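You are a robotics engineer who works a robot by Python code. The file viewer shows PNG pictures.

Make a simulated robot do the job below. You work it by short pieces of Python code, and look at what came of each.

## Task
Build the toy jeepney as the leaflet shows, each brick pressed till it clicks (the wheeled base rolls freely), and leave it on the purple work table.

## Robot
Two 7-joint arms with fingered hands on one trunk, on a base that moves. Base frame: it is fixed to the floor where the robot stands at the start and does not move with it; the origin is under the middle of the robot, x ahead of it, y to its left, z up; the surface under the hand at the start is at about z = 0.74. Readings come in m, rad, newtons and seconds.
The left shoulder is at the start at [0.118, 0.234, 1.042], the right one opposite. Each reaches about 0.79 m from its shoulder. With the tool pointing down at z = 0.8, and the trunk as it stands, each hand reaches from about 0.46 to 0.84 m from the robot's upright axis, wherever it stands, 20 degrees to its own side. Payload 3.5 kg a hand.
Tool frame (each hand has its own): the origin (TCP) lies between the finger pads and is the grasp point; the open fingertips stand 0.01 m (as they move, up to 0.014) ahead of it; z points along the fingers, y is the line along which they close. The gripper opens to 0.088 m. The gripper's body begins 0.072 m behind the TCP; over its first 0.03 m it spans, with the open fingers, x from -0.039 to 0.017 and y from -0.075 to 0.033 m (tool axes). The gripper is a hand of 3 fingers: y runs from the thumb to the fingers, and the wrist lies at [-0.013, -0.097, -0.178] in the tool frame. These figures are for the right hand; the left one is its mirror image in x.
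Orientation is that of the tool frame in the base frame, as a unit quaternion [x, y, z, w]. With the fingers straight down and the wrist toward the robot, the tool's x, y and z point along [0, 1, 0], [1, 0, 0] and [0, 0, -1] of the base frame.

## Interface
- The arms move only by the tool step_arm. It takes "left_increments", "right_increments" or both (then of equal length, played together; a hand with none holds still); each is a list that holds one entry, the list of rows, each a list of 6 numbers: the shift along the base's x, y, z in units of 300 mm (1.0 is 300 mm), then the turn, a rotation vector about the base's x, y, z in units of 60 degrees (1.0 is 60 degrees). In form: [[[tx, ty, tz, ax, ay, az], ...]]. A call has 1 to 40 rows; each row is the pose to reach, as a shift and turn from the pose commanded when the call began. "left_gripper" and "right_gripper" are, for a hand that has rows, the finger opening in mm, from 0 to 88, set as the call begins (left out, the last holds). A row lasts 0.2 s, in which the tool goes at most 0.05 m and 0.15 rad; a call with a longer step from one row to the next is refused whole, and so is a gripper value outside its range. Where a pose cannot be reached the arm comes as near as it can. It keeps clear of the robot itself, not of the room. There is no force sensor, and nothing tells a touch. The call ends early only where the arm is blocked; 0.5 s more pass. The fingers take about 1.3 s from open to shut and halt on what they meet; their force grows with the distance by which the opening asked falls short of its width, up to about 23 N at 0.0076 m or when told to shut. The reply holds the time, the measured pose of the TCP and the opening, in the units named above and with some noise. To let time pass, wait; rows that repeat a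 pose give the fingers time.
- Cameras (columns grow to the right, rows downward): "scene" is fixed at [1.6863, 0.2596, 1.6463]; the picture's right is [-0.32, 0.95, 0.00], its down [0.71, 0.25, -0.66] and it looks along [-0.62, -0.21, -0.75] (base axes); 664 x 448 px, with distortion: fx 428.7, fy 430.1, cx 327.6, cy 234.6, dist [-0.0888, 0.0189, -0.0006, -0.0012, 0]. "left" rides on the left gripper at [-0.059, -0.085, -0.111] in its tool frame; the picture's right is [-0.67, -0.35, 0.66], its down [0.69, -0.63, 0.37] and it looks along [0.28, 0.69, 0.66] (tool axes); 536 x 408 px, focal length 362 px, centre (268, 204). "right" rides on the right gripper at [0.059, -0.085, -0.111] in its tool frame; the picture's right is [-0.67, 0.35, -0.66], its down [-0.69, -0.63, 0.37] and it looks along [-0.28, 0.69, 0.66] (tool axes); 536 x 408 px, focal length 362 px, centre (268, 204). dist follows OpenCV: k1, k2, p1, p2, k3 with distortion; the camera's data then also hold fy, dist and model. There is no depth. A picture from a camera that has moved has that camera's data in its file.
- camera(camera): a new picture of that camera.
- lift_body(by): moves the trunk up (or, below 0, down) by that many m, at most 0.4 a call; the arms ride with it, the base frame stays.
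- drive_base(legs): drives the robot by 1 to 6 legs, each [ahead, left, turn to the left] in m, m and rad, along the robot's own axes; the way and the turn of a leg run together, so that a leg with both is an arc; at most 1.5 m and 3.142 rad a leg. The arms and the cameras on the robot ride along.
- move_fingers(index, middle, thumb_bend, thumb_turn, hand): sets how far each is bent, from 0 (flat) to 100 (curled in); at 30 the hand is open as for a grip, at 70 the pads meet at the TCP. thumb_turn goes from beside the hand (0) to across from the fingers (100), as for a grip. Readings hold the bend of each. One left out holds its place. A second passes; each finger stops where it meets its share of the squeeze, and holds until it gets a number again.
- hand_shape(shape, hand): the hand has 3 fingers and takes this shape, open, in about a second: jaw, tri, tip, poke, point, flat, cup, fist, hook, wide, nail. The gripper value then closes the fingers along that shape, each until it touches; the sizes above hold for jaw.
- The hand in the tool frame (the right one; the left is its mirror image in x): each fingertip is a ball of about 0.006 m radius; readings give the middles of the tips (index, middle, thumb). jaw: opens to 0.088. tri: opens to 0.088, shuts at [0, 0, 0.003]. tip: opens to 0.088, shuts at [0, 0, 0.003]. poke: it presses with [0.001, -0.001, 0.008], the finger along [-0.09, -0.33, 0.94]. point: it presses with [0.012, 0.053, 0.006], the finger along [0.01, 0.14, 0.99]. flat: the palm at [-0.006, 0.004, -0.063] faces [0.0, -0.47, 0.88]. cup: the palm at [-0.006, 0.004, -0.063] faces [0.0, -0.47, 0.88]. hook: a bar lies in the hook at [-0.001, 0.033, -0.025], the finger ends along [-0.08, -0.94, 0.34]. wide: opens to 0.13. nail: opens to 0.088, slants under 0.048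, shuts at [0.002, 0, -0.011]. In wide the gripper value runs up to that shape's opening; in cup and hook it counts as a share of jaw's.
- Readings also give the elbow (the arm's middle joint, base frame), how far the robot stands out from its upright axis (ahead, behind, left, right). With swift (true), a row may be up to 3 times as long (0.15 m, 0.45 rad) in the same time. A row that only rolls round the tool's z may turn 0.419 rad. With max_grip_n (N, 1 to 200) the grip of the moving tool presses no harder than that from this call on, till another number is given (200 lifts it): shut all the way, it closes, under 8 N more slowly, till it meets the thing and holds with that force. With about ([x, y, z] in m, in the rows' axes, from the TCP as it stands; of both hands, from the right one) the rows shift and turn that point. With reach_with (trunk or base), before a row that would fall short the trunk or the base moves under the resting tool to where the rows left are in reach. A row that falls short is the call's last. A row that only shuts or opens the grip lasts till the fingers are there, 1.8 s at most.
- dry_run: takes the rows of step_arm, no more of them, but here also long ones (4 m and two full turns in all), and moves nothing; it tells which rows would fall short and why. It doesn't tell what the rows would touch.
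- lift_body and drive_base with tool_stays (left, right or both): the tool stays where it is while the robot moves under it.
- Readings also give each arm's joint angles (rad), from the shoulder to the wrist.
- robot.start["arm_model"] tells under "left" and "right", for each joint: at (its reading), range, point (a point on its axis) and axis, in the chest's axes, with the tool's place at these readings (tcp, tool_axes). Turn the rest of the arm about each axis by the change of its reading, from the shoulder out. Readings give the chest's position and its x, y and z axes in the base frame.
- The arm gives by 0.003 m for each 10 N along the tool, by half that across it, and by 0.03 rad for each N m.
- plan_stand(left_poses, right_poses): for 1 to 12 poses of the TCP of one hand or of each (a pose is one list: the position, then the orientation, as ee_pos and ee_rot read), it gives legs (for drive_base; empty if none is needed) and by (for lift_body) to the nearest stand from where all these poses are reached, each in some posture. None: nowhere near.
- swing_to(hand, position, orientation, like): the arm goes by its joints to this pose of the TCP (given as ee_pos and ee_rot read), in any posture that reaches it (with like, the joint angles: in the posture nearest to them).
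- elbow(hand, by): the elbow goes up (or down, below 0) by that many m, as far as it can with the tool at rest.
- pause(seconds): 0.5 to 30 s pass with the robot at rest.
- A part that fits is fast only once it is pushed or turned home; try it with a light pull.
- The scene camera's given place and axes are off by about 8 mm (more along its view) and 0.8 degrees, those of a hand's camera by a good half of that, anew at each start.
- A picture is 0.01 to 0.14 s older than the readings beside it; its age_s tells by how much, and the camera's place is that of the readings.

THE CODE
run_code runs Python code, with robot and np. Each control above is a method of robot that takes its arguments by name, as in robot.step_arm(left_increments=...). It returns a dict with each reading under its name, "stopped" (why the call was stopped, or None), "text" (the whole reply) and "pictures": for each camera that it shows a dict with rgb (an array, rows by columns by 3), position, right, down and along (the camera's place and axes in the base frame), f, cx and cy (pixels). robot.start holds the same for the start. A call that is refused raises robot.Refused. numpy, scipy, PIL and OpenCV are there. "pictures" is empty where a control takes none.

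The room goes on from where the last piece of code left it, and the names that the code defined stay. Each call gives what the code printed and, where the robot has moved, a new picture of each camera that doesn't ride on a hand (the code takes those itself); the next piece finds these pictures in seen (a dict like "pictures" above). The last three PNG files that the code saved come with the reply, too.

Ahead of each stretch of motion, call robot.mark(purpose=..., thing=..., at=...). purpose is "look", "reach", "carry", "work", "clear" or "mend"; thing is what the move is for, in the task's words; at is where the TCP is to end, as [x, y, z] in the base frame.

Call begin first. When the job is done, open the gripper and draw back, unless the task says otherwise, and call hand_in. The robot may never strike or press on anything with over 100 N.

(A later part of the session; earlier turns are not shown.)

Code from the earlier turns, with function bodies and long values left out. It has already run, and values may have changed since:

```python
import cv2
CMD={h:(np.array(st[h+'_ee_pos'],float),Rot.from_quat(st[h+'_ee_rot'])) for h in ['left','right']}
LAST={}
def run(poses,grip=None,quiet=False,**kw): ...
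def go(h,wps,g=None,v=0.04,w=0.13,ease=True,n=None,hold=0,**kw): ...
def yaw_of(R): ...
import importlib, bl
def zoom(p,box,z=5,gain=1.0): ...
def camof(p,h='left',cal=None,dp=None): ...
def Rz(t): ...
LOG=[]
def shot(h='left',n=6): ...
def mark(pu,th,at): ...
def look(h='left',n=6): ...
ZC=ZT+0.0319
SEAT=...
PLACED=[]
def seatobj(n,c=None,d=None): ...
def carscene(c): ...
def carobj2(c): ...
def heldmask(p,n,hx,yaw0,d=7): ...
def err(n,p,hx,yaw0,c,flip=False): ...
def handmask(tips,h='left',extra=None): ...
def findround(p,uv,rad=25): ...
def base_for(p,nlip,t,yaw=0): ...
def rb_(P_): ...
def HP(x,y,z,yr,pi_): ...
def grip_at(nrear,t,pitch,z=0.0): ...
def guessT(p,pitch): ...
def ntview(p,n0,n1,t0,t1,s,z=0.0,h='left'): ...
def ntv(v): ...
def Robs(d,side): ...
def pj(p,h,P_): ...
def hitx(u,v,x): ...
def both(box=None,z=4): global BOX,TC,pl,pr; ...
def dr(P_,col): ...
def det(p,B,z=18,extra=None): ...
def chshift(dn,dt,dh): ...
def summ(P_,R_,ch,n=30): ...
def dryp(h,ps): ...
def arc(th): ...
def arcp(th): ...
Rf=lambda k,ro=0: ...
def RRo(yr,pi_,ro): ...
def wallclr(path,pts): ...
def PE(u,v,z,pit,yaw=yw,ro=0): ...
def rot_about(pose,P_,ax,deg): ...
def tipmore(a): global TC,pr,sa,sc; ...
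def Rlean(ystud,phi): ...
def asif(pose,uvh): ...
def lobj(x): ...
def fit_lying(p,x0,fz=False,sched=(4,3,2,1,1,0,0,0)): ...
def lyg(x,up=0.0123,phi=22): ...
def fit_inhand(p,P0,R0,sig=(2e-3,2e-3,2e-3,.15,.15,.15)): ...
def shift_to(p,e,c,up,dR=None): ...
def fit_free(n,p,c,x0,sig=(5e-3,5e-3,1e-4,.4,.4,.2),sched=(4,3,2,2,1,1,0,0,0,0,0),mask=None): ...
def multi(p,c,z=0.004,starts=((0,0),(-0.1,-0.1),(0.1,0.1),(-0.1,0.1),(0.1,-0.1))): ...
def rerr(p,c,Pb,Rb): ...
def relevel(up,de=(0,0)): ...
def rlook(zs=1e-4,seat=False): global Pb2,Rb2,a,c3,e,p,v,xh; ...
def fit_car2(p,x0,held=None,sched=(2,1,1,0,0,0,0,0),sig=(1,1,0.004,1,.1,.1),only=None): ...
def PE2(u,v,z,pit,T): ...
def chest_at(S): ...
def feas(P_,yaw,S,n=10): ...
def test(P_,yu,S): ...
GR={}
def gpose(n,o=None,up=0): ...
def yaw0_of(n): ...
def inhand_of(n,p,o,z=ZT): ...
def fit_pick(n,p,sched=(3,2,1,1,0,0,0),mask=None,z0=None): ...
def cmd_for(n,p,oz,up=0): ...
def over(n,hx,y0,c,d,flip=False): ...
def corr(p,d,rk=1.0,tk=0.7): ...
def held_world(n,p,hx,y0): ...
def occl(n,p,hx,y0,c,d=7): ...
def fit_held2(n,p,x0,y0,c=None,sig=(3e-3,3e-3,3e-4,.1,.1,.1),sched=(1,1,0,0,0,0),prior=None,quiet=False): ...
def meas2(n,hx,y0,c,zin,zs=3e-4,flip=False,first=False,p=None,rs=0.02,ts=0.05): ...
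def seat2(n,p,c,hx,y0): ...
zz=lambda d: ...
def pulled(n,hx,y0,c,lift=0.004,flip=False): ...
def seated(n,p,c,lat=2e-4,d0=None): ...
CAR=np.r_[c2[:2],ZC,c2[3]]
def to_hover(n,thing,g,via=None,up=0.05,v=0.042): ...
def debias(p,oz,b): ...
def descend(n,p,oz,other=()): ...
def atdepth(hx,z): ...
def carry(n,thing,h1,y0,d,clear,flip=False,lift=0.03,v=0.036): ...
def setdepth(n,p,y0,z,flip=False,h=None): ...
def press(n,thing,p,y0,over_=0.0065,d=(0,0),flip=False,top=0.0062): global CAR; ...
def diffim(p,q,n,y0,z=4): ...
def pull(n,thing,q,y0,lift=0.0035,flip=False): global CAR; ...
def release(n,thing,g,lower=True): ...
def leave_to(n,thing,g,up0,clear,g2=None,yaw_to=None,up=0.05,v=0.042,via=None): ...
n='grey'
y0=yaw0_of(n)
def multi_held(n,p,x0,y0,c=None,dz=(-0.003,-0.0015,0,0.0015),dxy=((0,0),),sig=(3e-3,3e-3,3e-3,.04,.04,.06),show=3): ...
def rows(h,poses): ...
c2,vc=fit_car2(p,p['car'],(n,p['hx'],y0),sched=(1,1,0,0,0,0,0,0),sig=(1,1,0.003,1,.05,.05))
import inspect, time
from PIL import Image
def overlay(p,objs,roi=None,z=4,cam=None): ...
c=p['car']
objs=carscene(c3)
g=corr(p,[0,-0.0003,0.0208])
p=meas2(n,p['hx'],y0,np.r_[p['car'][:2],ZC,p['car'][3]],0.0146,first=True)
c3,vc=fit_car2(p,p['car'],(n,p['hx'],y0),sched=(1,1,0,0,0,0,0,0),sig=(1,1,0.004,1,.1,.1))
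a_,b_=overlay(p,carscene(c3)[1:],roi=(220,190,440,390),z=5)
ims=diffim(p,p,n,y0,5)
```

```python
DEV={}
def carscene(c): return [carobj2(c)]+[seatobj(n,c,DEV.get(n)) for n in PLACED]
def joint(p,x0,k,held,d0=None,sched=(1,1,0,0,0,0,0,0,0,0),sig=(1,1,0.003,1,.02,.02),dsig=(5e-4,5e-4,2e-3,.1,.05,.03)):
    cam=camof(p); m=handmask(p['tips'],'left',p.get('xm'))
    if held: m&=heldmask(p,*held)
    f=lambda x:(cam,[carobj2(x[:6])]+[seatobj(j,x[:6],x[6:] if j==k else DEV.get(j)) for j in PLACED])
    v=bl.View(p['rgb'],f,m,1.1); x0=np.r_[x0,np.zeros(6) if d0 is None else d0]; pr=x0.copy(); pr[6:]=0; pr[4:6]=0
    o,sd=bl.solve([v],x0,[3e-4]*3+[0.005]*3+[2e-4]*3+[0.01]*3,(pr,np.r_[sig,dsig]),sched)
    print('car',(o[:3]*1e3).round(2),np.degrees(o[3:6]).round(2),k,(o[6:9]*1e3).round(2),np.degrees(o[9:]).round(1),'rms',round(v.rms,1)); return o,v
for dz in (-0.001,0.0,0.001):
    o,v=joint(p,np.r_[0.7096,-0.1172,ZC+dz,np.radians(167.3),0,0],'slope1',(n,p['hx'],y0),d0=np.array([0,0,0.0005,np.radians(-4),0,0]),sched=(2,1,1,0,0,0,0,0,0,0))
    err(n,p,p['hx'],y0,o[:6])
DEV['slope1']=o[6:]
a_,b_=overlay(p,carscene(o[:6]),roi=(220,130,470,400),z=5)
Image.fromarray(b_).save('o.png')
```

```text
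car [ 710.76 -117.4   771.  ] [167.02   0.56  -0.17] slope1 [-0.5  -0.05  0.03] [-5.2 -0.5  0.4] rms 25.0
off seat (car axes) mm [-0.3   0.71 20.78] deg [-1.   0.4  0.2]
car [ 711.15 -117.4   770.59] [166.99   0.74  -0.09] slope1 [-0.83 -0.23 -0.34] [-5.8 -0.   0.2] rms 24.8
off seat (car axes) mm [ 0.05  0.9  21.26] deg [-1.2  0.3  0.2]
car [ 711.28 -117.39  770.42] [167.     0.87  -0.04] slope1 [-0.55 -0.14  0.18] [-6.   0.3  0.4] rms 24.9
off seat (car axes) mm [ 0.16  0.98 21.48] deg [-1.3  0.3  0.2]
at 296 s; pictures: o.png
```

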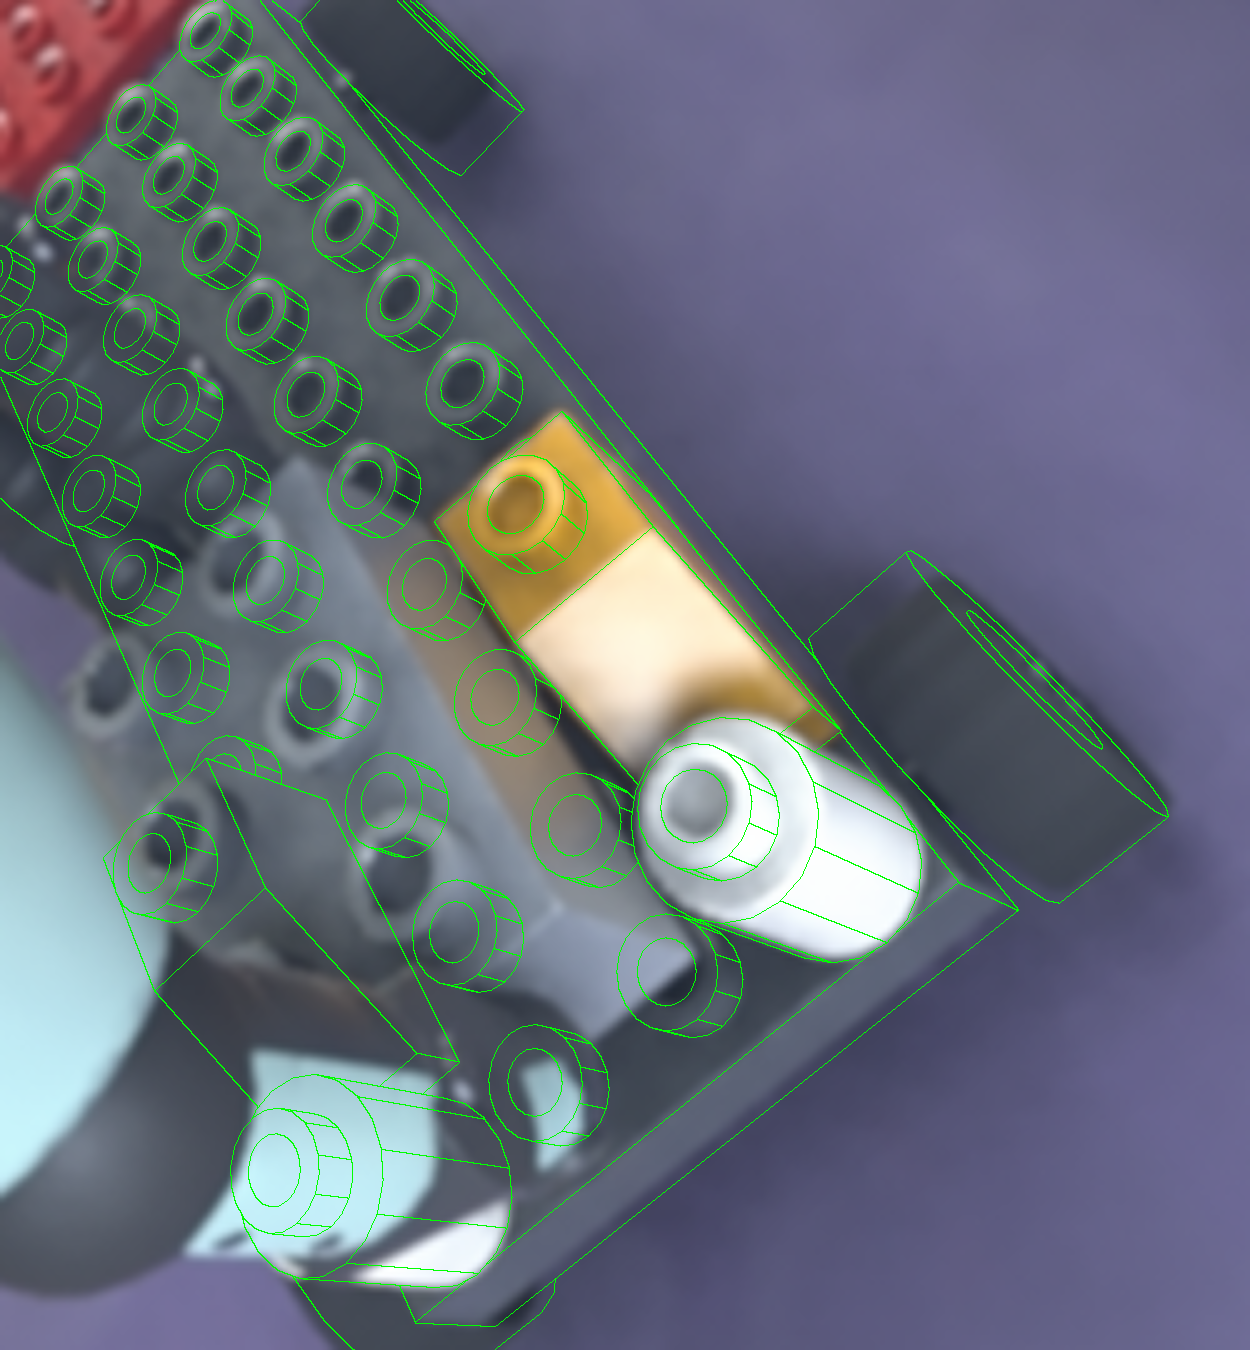

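```python
print(type(LOG), len(LOG))
if isinstance(LOG,dict):
    for k,v_ in LOG.items(): print(k,type(v_), (len(v_) if hasattr(v_,'__len__') else ''))
else:
    print([type(x) for x in LOG][:10])
pics=[(k,v_) for k,v_ in globals().items() if isinstance(v_,dict) and 'rgb' in v_ and 'pos' in v_]
for k,v_ in pics: print(k,v_['pos'].round(4),round(yaw_of(v_['R']),1),v_.get('clock'),list(v_.keys()))
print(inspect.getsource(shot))
```

```text
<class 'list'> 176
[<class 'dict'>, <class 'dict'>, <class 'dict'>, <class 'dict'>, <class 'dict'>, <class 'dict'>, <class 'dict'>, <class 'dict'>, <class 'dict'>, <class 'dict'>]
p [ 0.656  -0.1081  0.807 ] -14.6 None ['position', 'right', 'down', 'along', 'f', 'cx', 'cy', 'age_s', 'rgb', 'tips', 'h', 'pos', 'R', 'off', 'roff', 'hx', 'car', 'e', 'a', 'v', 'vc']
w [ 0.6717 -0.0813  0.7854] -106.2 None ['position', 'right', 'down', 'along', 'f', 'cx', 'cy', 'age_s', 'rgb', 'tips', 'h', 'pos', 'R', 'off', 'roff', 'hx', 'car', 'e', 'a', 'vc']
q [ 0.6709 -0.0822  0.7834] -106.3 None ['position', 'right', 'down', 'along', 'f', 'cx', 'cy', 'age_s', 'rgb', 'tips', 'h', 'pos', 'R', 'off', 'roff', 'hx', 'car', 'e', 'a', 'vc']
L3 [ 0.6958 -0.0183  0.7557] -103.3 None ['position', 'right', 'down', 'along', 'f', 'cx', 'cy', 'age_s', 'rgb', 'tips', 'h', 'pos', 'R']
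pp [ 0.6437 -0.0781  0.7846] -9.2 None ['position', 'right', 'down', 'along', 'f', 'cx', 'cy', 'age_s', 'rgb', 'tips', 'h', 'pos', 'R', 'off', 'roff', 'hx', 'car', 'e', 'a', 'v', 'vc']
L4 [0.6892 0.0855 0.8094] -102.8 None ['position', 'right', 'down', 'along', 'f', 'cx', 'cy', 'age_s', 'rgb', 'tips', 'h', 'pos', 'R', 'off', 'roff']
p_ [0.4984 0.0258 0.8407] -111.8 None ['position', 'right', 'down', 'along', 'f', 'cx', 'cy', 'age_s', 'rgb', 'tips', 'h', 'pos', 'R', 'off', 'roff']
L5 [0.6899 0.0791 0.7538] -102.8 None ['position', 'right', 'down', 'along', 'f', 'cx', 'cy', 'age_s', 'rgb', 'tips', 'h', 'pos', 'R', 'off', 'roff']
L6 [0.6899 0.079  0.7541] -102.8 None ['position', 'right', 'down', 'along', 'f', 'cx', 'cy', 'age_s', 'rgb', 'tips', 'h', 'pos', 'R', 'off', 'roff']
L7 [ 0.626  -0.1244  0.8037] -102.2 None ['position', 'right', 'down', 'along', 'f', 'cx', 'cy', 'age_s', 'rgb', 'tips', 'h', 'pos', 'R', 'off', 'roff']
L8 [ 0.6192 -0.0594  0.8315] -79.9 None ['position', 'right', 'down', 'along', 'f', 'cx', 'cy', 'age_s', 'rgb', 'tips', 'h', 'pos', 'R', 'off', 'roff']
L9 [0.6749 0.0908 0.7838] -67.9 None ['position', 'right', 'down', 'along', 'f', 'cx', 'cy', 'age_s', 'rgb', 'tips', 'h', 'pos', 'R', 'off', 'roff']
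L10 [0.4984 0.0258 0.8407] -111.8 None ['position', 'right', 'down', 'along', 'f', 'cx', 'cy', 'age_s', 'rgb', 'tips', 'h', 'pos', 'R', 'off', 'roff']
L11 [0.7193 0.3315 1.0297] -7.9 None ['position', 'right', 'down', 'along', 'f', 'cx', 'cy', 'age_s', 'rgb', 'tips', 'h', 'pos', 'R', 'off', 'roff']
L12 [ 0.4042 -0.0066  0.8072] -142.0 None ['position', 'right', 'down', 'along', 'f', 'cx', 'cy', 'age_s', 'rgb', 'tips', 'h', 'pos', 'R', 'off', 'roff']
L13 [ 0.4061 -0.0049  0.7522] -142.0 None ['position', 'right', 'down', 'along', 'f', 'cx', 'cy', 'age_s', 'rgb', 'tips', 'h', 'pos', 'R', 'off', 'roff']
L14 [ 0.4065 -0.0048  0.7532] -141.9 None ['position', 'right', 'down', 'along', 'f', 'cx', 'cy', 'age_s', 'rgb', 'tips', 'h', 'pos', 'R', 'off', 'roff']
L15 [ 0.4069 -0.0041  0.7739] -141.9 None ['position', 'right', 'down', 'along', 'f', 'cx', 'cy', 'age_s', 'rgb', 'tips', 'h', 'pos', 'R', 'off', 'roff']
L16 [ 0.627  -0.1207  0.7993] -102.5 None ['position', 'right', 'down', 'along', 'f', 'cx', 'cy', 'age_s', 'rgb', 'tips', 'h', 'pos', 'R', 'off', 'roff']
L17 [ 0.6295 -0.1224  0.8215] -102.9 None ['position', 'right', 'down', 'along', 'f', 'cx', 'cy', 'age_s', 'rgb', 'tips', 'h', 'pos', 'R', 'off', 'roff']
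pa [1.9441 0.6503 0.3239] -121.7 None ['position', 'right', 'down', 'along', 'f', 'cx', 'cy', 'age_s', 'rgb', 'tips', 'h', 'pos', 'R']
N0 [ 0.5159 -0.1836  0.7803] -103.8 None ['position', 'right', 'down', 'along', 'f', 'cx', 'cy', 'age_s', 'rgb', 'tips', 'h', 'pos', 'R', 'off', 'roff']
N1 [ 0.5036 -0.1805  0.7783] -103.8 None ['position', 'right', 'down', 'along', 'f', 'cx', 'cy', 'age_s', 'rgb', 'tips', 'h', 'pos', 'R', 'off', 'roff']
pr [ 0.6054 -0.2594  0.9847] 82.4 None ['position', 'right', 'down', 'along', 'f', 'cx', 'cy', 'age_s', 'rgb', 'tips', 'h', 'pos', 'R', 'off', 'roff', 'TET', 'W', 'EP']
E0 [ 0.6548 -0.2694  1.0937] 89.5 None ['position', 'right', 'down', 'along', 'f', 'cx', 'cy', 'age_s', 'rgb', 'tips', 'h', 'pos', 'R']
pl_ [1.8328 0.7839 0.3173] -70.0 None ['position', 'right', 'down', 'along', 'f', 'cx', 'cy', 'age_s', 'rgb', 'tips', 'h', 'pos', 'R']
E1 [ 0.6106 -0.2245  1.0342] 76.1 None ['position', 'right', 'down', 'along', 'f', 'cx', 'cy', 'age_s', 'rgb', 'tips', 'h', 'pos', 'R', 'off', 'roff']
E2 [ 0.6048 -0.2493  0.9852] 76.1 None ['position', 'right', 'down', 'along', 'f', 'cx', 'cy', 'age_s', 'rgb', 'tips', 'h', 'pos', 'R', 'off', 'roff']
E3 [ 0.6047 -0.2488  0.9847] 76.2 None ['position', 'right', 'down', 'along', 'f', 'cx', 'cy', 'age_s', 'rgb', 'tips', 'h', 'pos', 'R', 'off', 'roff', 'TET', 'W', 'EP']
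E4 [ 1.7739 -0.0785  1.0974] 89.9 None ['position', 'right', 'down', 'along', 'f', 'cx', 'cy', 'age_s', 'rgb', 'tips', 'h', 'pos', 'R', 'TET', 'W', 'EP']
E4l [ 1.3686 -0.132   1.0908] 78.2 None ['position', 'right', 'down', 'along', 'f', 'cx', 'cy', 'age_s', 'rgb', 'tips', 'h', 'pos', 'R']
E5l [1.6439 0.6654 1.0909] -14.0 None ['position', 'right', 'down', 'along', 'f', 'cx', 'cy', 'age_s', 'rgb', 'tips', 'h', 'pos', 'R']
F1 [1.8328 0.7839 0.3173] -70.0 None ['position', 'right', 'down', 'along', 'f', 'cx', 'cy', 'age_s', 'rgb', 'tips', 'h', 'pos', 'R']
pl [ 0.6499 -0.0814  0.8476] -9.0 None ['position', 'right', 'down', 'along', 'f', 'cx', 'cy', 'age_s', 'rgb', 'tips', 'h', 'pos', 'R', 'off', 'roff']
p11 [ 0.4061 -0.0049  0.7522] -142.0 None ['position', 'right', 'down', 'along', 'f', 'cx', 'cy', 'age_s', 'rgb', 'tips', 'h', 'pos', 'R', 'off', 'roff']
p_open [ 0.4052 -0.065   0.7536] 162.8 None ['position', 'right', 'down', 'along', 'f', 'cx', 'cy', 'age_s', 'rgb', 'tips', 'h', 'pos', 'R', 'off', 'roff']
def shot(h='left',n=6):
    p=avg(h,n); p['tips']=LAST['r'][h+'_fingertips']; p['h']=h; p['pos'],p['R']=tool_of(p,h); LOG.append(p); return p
at 296 s; pictures: none, as the robot has not moved
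```

```python
ims=[]
DEV={}
for i in range(len(LOG)-22,len(LOG)):
    w_=LOG[i]
    if w_['h']!='left': continue
    c_=w_.get('car',CAR); cam=camof(w_)
    ob=[seatobj('slope1',c_)]
    try: u_=pj(w_,ob[0][2]+[0,0,0.012])
    except Exception as ex: print(ex); continue
    u_=np.ravel(u_)
    print(i,w_['pos'].round(4),round(yaw_of(w_['R']),1),'car' in w_,u_.round())
    if not(30<u_[0]<506 and 30<u_[1]<378): continue
    x0=int(np.clip(u_[0]-60,0,416)); y0_=int(np.clip(u_[1]-60,0,288))
    a_,b_=overlay(w_,ob,roi=(x0,y0_,x0+120,y0_+120),z=3); cv2.putText(b_,str(i),(5,25),0,0.8,(255,255,255),2); ims.append(b_)
while len(ims)%4: ims.append(np.zeros_like(ims[0]))
Image.fromarray(np.vstack([np.hstack(ims[i:i+4]) for i in range(0,len(ims),4)])).save('o.png')
```

```text
pj() missing 1 required positional argument: 'P_'
pj() missing 1 required positional argument: 'P_'
pj() missing 1 required positional argument: 'P_'
pj() missing 1 required positional argument: 'P_'
pj() missing 1 required positional argument: 'P_'
pj() missing 1 required positional argument: 'P_'
pj() missing 1 required positional argument: 'P_'
pj() missing 1 required positional argument: 'P_'
pj() missing 1 required positional argument: 'P_'
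pj() missing 1 required positional argument: 'P_'
pj() missing 1 required positional argument: 'P_'
pj() missing 1 required positional argument: 'P_'
pj() missing 1 required positional argument: 'P_'
pj() missing 1 required positional argument: 'P_'
pj() missing 1 required positional argument: 'P_'
pj() missing 1 required positional argument: 'P_'
pj() missing 1 required positional argument: 'P_'
pj() missing 1 required positional argument: 'P_'
pj() missing 1 required positional argument: 'P_'
pj() missing 1 required positional argument: 'P_'
pj() missing 1 required positional argument: 'P_'
Traceback (most recent call last):
  File "code215", line 16, in <module>
    Image.fromarray(np.vstack([np.hstack(ims[i:i+4]) for i in range(0,len(ims),4)])).save('o.png')
                    ~~~~~~~~~^^^^^^^^^^^^^^^^^^^^^^^^^^^^^^^^^^^^^^^^^^^^^^^^^^^^^^
ValueError: need at least one array to concatenate
at 296 s; pictures: none, as the robot has not moved
```

```python
def pjp(w,P):
    d=np.array(P)-w['position']; z=d@w['along']; return np.array([w['cx']+w['f']*(d@w['right'])/z, w['cy']+w['f']*(d@w['down'])/z])
ims=[]
for i in range(len(LOG)-22,len(LOG)):
    w_=LOG[i]
    if w_['h']!='left': continue
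    c_=w_.get('car',CAR)
    ob=[seatobj('slope1',c_)]
    u_=pjp(w_,ob[0][2]+[0,0,0.012])
    print(i,w_['pos'].round(4),round(yaw_of(w_['R']),1),'car' in w_,u_.round())
    if not(30<u_[0]<506 and 30<u_[1]<378): continue
    x0=int(np.clip(u_[0]-60,0,416)); y0_=int(np.clip(u_[1]-60,0,288))
    a_,b_=overlay(w_,ob,roi=(x0,y0_,x0+120,y0_+120),z=3); cv2.putText(b_,str(i),(5,25),0,0.8,(255,255,255),2); ims.append(b_)
while len(ims)%4: ims.append(np.zeros_like(ims[0]))
Image.fromarray(np.vstack([np.hstack(ims[i:i+4]) for i in range(0,len(ims),4)])).save('o.png')
```

```text
154 [0.6864 0.149  0.9511] -107.2 False [253. 168.]
156 [ 0.5786 -0.1295  0.8073] -169.0 False [386. 503.]
157 [ 0.5748 -0.1308  0.7539] -168.6 False [286. 572.]
158 [ 0.5752 -0.131   0.7536] -168.6 False [285. 570.]
159 [ 0.6709 -0.1272  0.7938] -101.2 True [312. 254.]
160 [ 0.6629 -0.1273  0.7924] -100.2 True [295. 266.]
161 [ 0.6606 -0.1279  0.7842] -100.9 True [284. 266.]
162 [ 0.6615 -0.1284  0.7872] -100.8 True [286. 266.]
163 [ 0.6721 -0.1182  0.8189] -100.8 False [332. 253.]
164 [0.8378 0.0485 0.8041] -101.9 False [318. -55.]
165 [0.8391 0.0502 0.7524] -102.0 False [ 273. -122.]
166 [0.8391 0.05   0.7527] -102.0 False [ 273. -122.]
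167 [ 0.6758 -0.086   0.7919] -105.8 True [262. 201.]
168 [ 0.6709 -0.0822  0.7834] -106.3 True [242. 200.]
169 [ 0.6717 -0.0813  0.7854] -106.2 True [247. 199.]
170 [ 0.4031 -0.0721  0.8058] 162.8 False [-1679. -2692.]
171 [ 0.4052 -0.065   0.7536] 162.8 False [-282. -902.]
172 [ 0.4053 -0.065   0.7538] 162.8 False [-286. -908.]
173 [ 0.6556 -0.1049  0.8119] -12.7 True [345. 242.]
174 [ 0.6556 -0.1049  0.8119] -12.7 True [345. 240.]
175 [ 0.656  -0.1081  0.807 ] -14.6 True [334. 242.]
at 296 s; pictures: o.png
```

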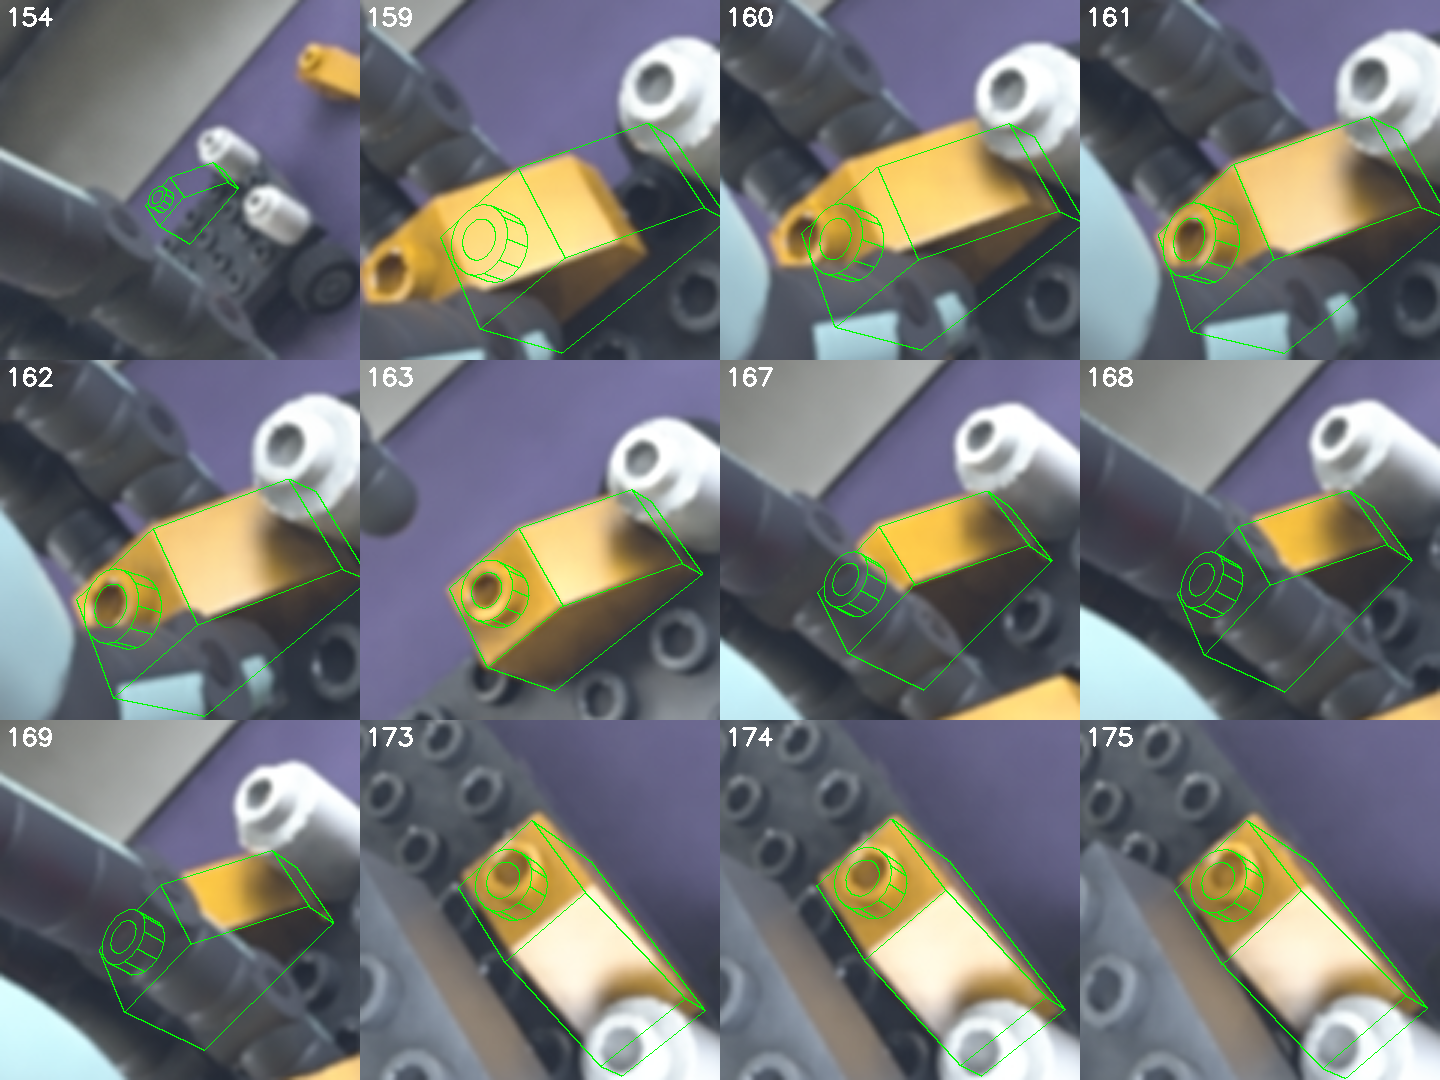

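```python
DEV={}
c=np.r_[0.7105,-0.1174,0.7713,np.radians(167.1),0,0]
p['car']=c; setdepth(n,p,y0,0.0146); P0=p; C0=CMD['left']
X=-0.0392
W=[corr(p,d) for d in ([-0.008,0.0005,0.0285],[-0.026,0.013,0.030],[X,0.024,0.0280],[X,0.024,0.0255],[X,0.0232,0.0232],[X,0.0222,0.0210],[X,0.0222,0.0190])]
SEATCMD=lambda d,P0=P0,C0=C0: None
ref=corr(p,[0,0,0]); LAST['ref']=ref
mark('mend','yellow slope',W[-1][0]); r=run({'left':W},quiet=True); print(r['stopped'],r['left_grip_width'])
q=look('left',12)
h2,v=fit_held2(n,q,p['hx'],y0,c,sig=(1e-3,1e-3,1e-3,.05,.05,.05))
Image.fromarray(zoom(q,(200,130,500,408),4)).save('o.png')
```

```text
off seat (car axes) mm [-0.35  0.56 21.07] deg [-0.5  0.2  0.1]
None 0.0379
true [ 0.6891 -0.1378  0.8093] yaw -14.63 off mm [2.93 0.88 1.59] deg [-0.19 -0.    0.15]
held grey [ 3.65  0.12 15.13] deg [ 0.9  1.  -0. ] sd [0.15 0.21 0.22] [0.3 0.3 0.2] rms 14.3
at 298 s; pictures: scene, o.png
```

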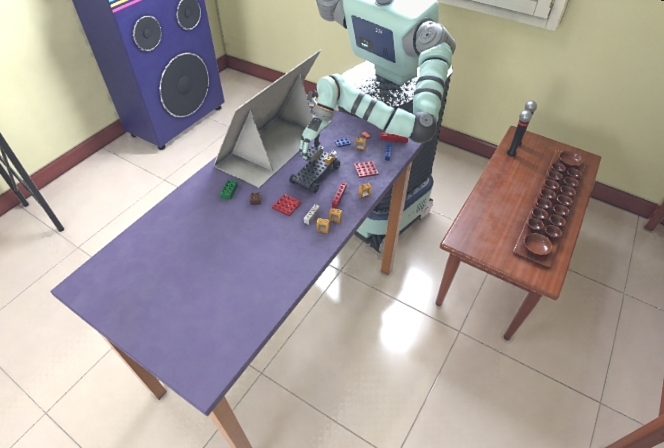

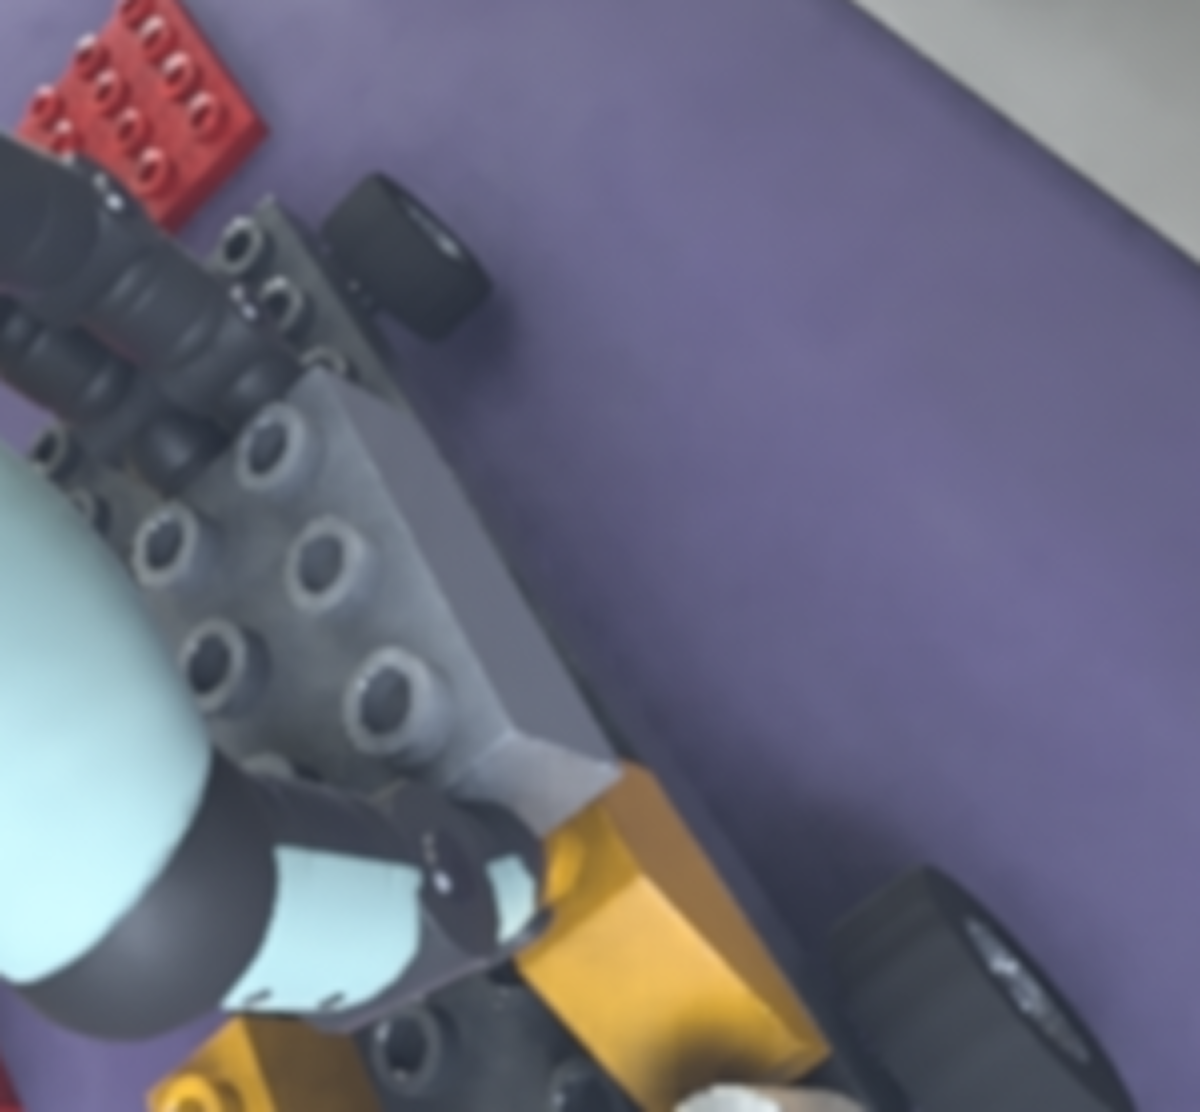

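```python
q['hx']=h2
for dz in (-0.001,0.001):
    o,v=joint(q,np.r_[0.7105,-0.1174,ZC+dz,np.radians(167.1),0,0],'slope1',(n,h2,y0),d0=np.array([0,0,0.0005,np.radians(-2),0,0]),sched=(3,2,1,1,0,0,0,0,0,0,0))
    err(n,q,h2,y0,o[:6])
a_,b_=overlay(q,carscene(o[:6]),roi=(220,150,500,408),z=5)
Image.fromarray(b_).save('o.png')
```

```text
car [ 709.16 -117.49  773.45] [167.44   0.02  -0.25] slope1 [-0.63 -0.31  0.68] [-0.  -1.1  0.2] rms 22.5
off seat (car axes) mm [-40.84  20.8   20.58] deg [ 0.  -1.1 -2.1]
car [ 709.19 -117.5   773.52] [167.43   0.03  -0.17] slope1 [-0.81 -0.75 -0.6 ] [ 0.2 -2.   0.4] rms 22.6
off seat (car axes) mm [-40.84  20.8   20.53] deg [-0.  -1.2 -2.1]
at 298 s; pictures: o.png
```

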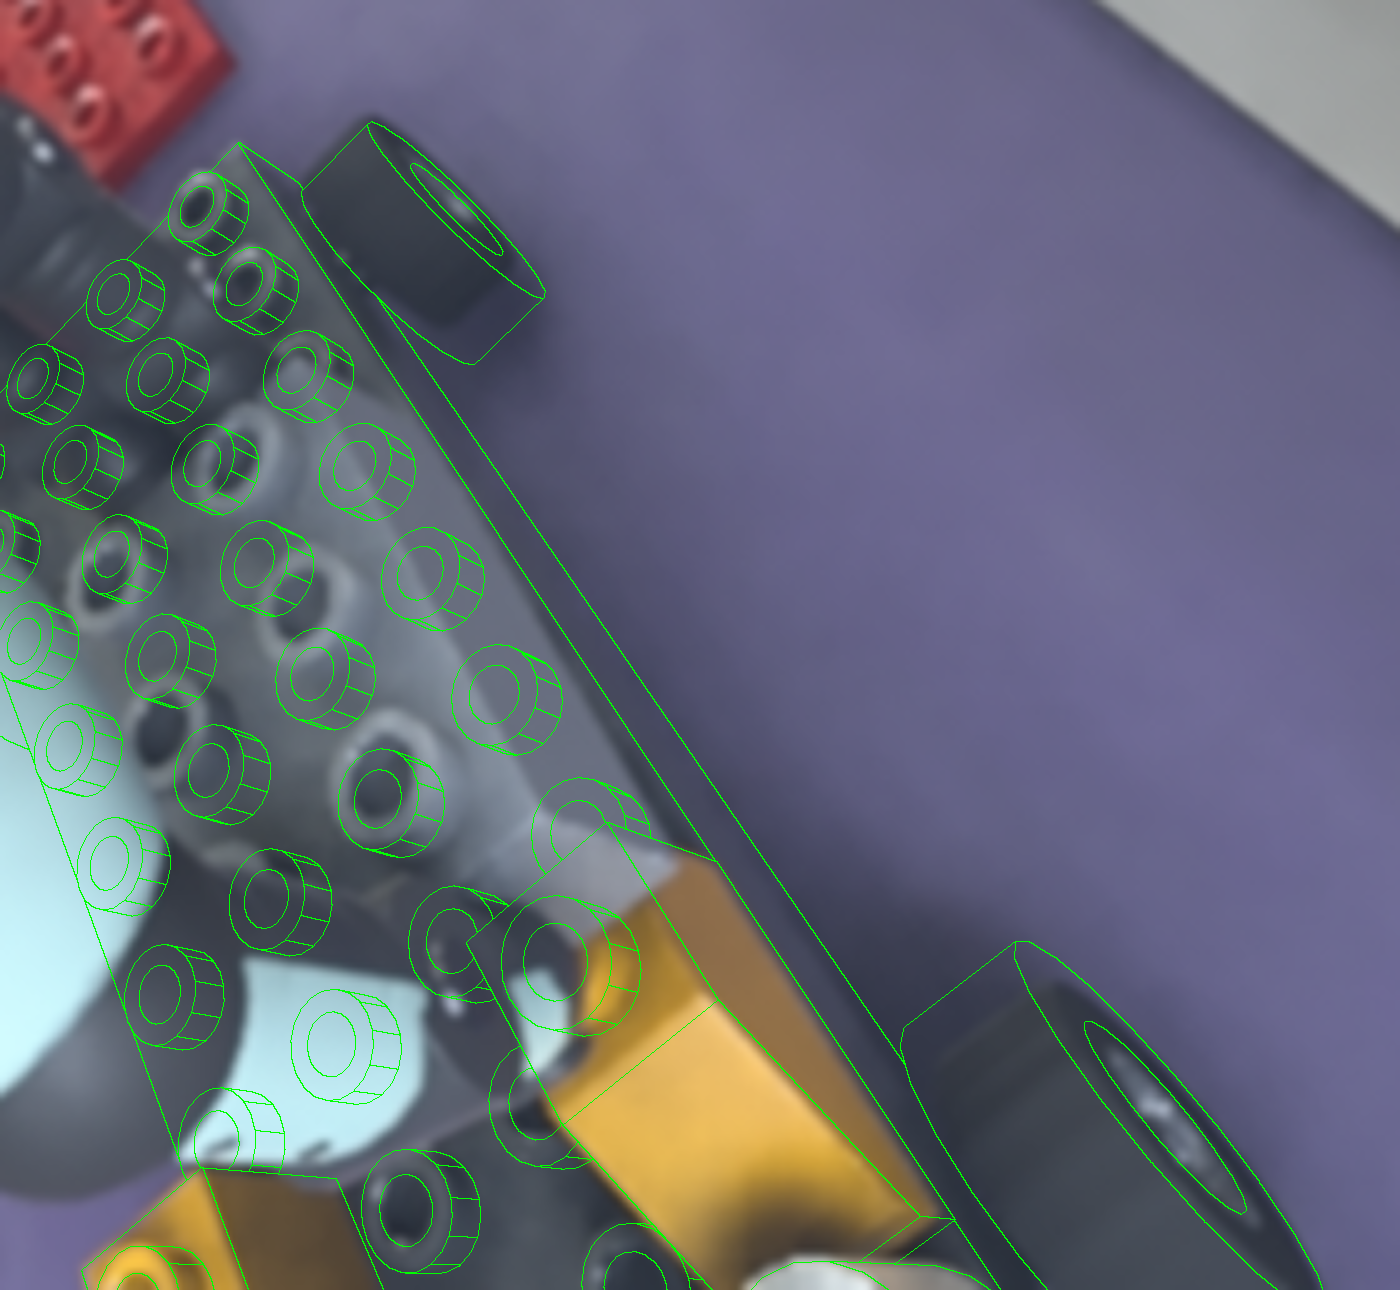

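```python
Rc=Rz(c[3]); ref=LAST['ref']
W=[(ref[0]+Rc@np.array(d),ref[1]) for d in ([X,0.0222,0.0245],[X+0.002,0.021,0.030],[-0.02,0.008,0.031],[-0.004,0.0005,0.027],[0,0,0.022])]
mark('carry','grey 2x3 brick',W[-1][0]); r=run({'left':W},quiet=True); print(r['stopped'],r['left_grip_width'])
p=meas2(n,P0['hx'],y0,c,0.0146,first=True,rs=0.04)
for dz in (-0.001,0.001):
    o,v=joint(p,np.r_[0.7100,-0.1174,ZC+dz,np.radians(167.3),0,0],'slope1',(n,p['hx'],y0),d0=np.array([0,0,0.0005,np.radians(-2),0,0]),sched=(2,1,1,0,0,0,0,0,0,0))
    err(n,p,p['hx'],y0,o[:6])
a_,b_=overlay(p,carscene(o[:6]),roi=(220,130,470,400),z=5)
Image.fromarray(b_).save('o.png')
```

```text
None 0.0379
true [ 0.6564 -0.1061  0.8091] yaw -14.67 off mm [ 3.47  2.13 -1.6 ] deg [-0.18 -0.19  0.1 ]
car [ 710.44 -116.35  771.96] [167.32   0.23  -0.18] rms 22.8
held grey [ 3.52  0.02 15.12] deg [-0.   1.   0.3] sd [0.1  0.15 0.17] [0.3 0.3 0.2] rms 13.8
with old grip: off seat (car axes) mm [-0.42 -0.45 22.33] deg [-0.2  0.1 -0.2]
off seat (car axes) mm [-0.99 -1.27 21.8 ] deg [-0.2 -0.1 -2.3]
car [ 710.89 -116.33  771.2 ] [167.26   0.5    0.27] slope1 [-0.4  -0.03 -0.28] [ 0.2 -2.5  0.4] rms 21.8
off seat (car axes) mm [-0.73 -0.97 23.01] deg [-0.5 -0.6 -2.2]
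car [ 710.72 -116.29  771.56] [167.25   0.12   0.08] slope1 [-0.61  0.01 -0.8 ] [ 0.8 -2.5  0.3] rms 21.8
off seat (car axes) mm [-0.83 -1.11 22.45] deg [-0.1 -0.4 -2.2]
at 300 s; pictures: scene, o.png
```

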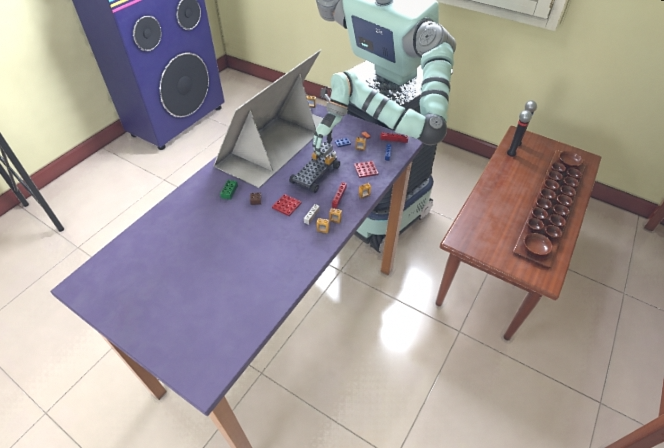

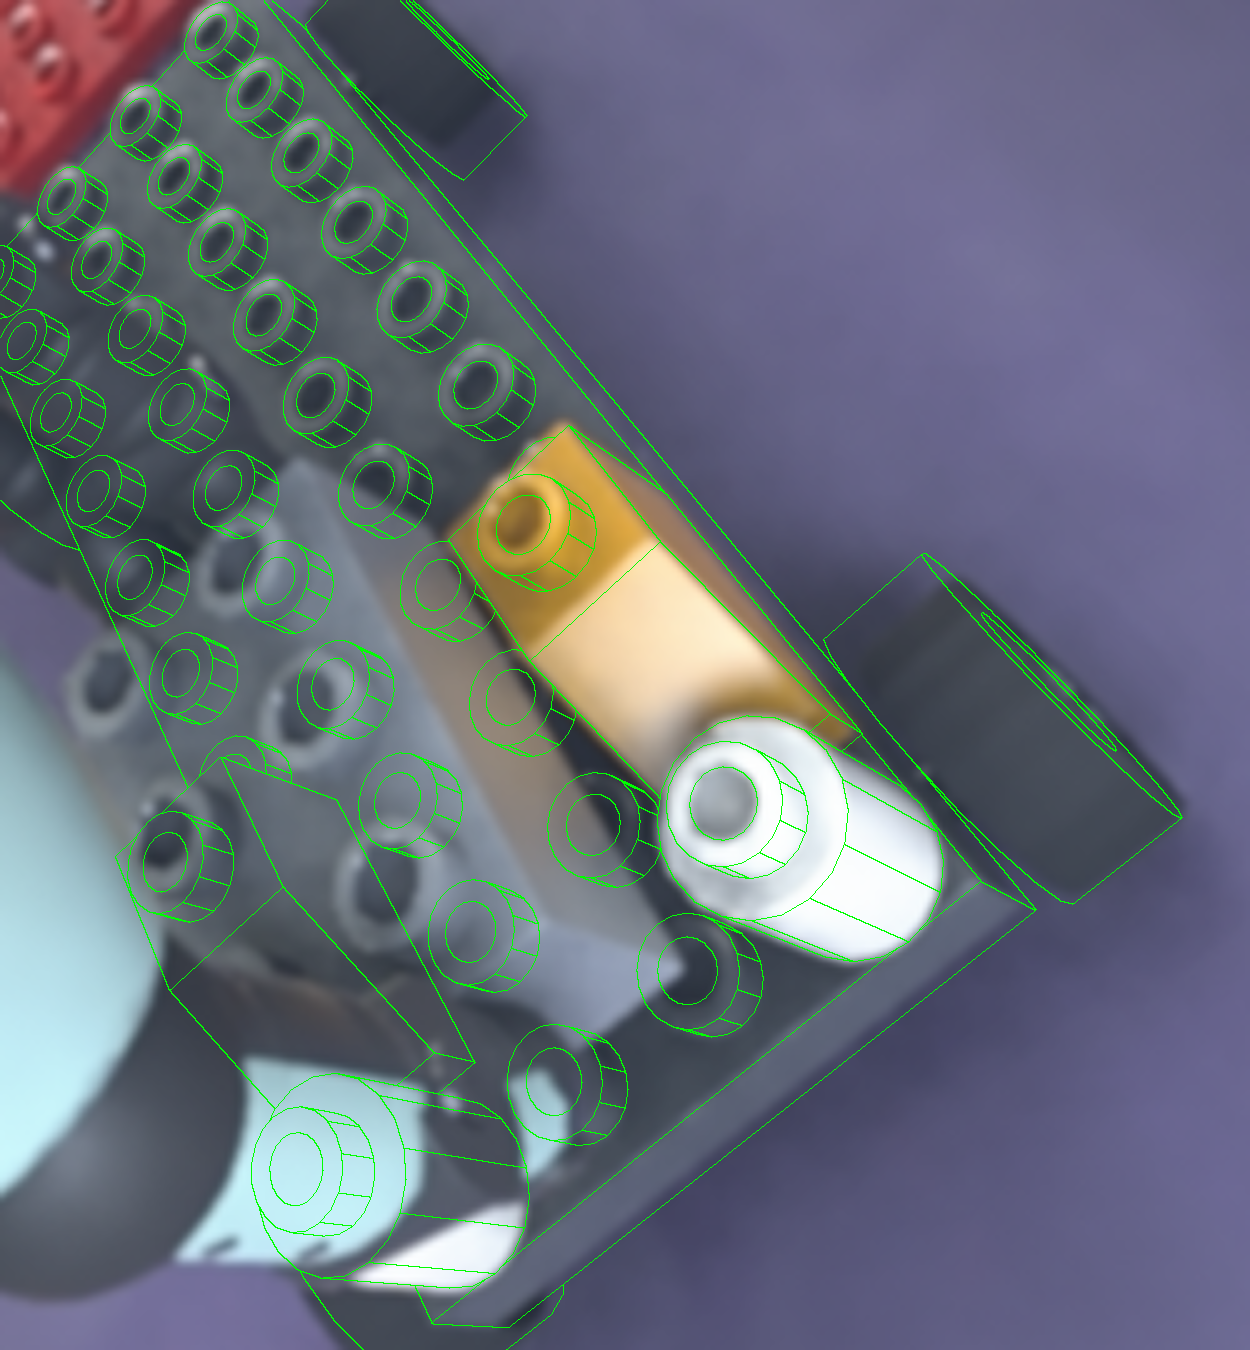

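```python
c=np.r_[0.7107,-0.1163,0.7715,np.radians(167.27),0,0]
p['car']=c; setdepth(n,p,y0,0.0146); P1=p
X=-0.0347; Y=0.0212
ref=corr(p,[0,0,0]); LAST['ref']=ref; Rc=Rz(c[3])
at=lambda d:(ref[0]+Rc@np.array(d),ref[1])
W=[at(d) for d in ([-0.006,0.0005,0.0285],[-0.023,0.012,0.030],[X,Y,0.0275],[X,Y,0.0245],[X,Y,0.0215],[X,Y,0.019],[X,Y,0.0170])]
mark('mend','yellow slope',W[-1][0]); r=run({'left':W},quiet=True); print(r['stopped'],r['left_grip_width'])
q=look('left',12)
h2,v=fit_held2(n,q,p['hx'],y0,c,sig=(1e-3,1e-3,1e-3,.05,.05,.05)); q['hx']=h2
for dz in (-0.001,0.001):
    o,v=joint(q,np.r_[0.7105,-0.1165,ZC+dz,np.radians(167.3),0,0],'slope1',(n,h2,y0),d0=np.array([0,0,0.0005,0,np.radians(-1),0]),sched=(3,2,1,1,0,0,0,0,0,0,0))
    err(n,q,h2,y0,o[:6])
a_,b_=overlay(q,[seatobj(k,o[:6]) for k in PLACED],roi=(300,270,470,408),z=5)
Image.fromarray(np.hstack([a_,b_])).save('o.png')
```

```text
off seat (car axes) mm [-0.5  -0.97 22.95] deg [ 0.  -0.3 -2.3]
None 0.038
true [ 0.6843 -0.1348  0.8072] yaw -12.68 off mm [2.89 2.66 2.4 ] deg [-0.12  0.1  -0.17]
held grey [ 2.58 -0.06 14.54] deg [ 0.9  1.  -1.7] sd [0.14 0.23 0.26] [0.3 0.3 0.2] rms 15.7
car [ 710.32 -116.15  771.63] [167.17   0.    -0.02] slope1 [-0.51 -0.49 -0.53] [ 0.1 -1.7  0.7] rms 20.7
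off seat (car axes) mm [-34.62  21.6   20.93] deg [ 0.  -1.3  1.8]
car [ 710.28 -116.19  771.69] [167.17  -0.02  -0.06] slope1 [-0.75 -0.32  0.33] [-0.4  0.1  0.2] rms 20.7
off seat (car axes) mm [-34.64  21.54  20.86] deg [ 0.  -1.3  1.8]
at 301 s; pictures: scene, o.png
```

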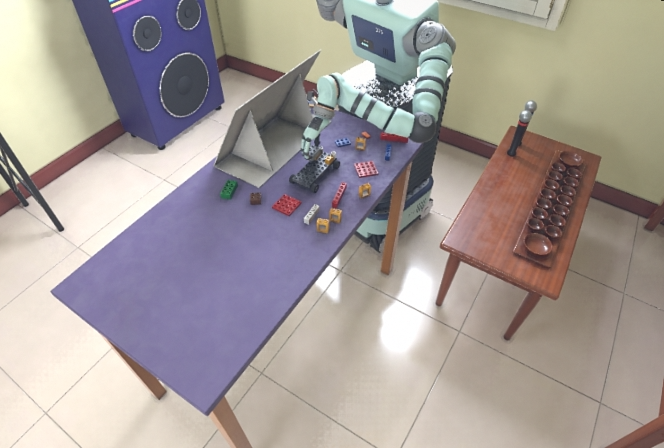

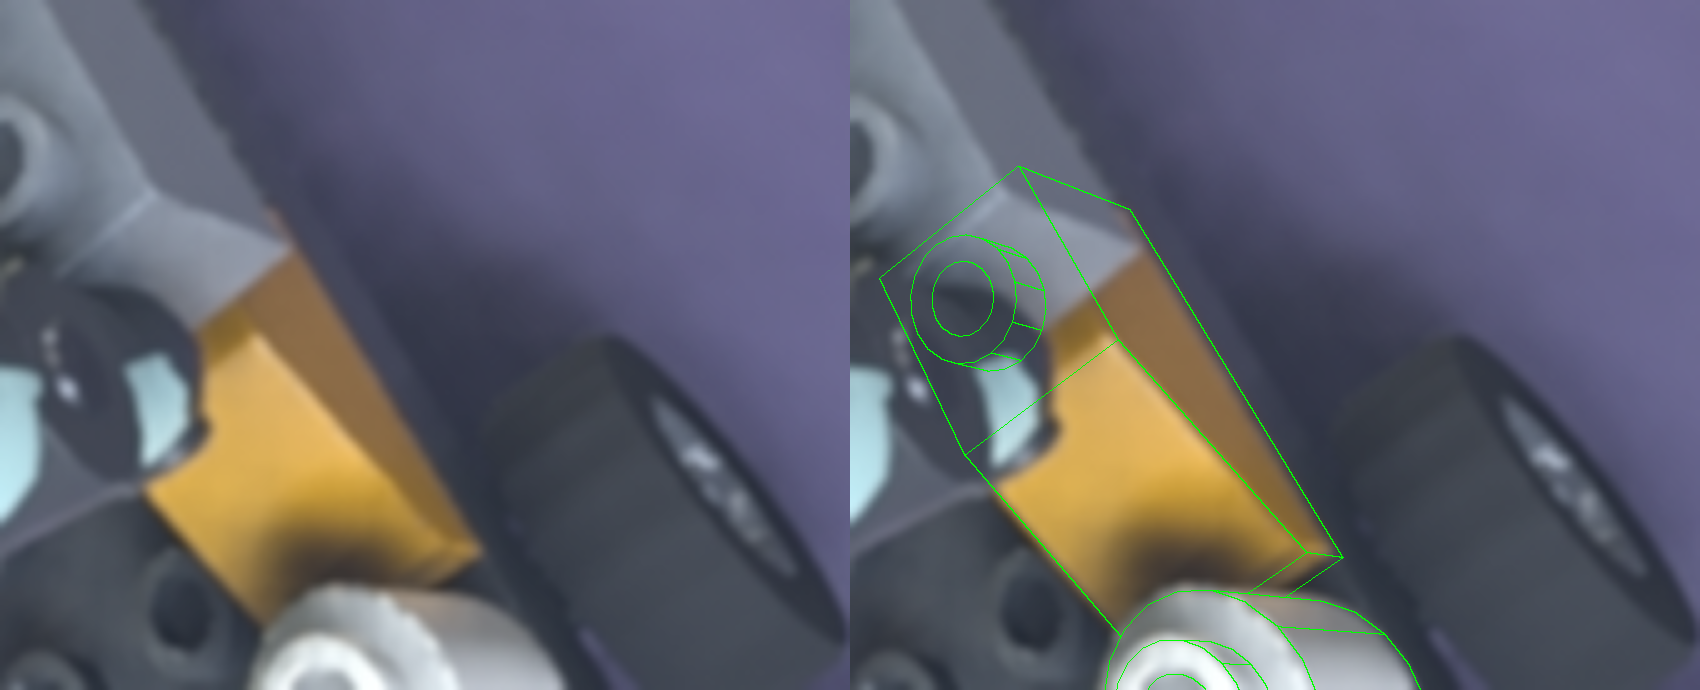

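```python
W=[at(d) for d in ([X,Y,0.023],[X+0.001,Y-0.0005,0.030],[-0.018,0.008,0.031],[-0.004,0.0005,0.027],[0,0,0.0215])]
mark('carry','grey 2x3 brick',W[-1][0]); r=run({'left':W},quiet=True); print(r['stopped'],r['left_grip_width'])
p=meas2(n,P1['hx'],y0,c,0.0146,first=True,rs=0.04)
for dz in (-0.001,0.001):
    o,v=joint(p,np.r_[0.7105,-0.1164,ZC+dz,np.radians(167.3),0,0],'slope1',(n,p['hx'],y0),d0=np.array([0,0,0.0005,0,np.radians(-1),0]),sched=(2,1,1,0,0,0,0,0,0,0))
    err(n,p,p['hx'],y0,o[:6])
p['car']=o[:6]
def rectify(w,c,origin,ax1,ax2,size,res=1e-4):
    """picture warped onto a plane given in car axes"""
    _,_,pc,Rc_=carobj2(c); a1=np.arange(0,size[0],res); a2=np.arange(0,size[1],res); A,B=np.meshgrid(a1,a2)
    P_=np.array(origin)+A[...,None]*np.array(ax1)+B[...,None]*np.array(ax2); u_=pj(w,'left',(P_.reshape(-1,3)@Rc_.T)+pc).reshape(*A.shape,2).astype(np.float32)
    return cv2.remap(w['rgb'].astype(np.uint8),u_[...,0]-0.5*0,u_[...,1],cv2.INTER_CUBIC)
ims=[]
for w_ in (P0,P1,p):
    a_,b_=overlay(w_,[seatobj(k,w_['car']) for k in ('slope1','round2')],roi=(295,195,420,330),z=4); ims.append(np.vstack([a_,b_]))
Image.fromarray(np.hstack(ims)).save('o.png')
```

```text
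None 0.038
true [ 0.6547 -0.1076  0.8085] yaw -12.70 off mm [ 2.48  1.49 -0.8 ] deg [-0.08  0.05 -0.19]
car [ 711.77 -116.73  772.32] [167.04   0.86  -0.02] rms 24.0
held grey [ 2.75 -0.14 15.11] deg [-0.   0.6 -1.4] sd [0.12 0.17 0.19] [0.3 0.3 0.2] rms 15.8
with old grip: off seat (car axes) mm [ 2.02  1.21 21.45] deg [-0.9 -0.3 -0.1]
off seat (car axes) mm [ 1.87  1.74 20.94] deg [-0.5 -0.3  1.7]
car [ 710.69 -116.8   773.33] [167.17   0.75  -0.22] slope1 [ 0.03 -0.19  0.57] [-1.1  0.7  0.2] rms 24.4
off seat (car axes) mm [ 0.9   1.23 19.75] deg [-0.4 -0.1  1.5]
car [ 712.05 -116.7   772.04] [167.02   0.86   0.1 ] slope1 [0.21 0.12 0.59] [-0.9 -0.4  0.3] rms 22.9
off seat (car axes) mm [ 2.09  1.84 21.34] deg [-0.5 -0.4  1.7]
at 303 s; pictures: scene, o.png
```

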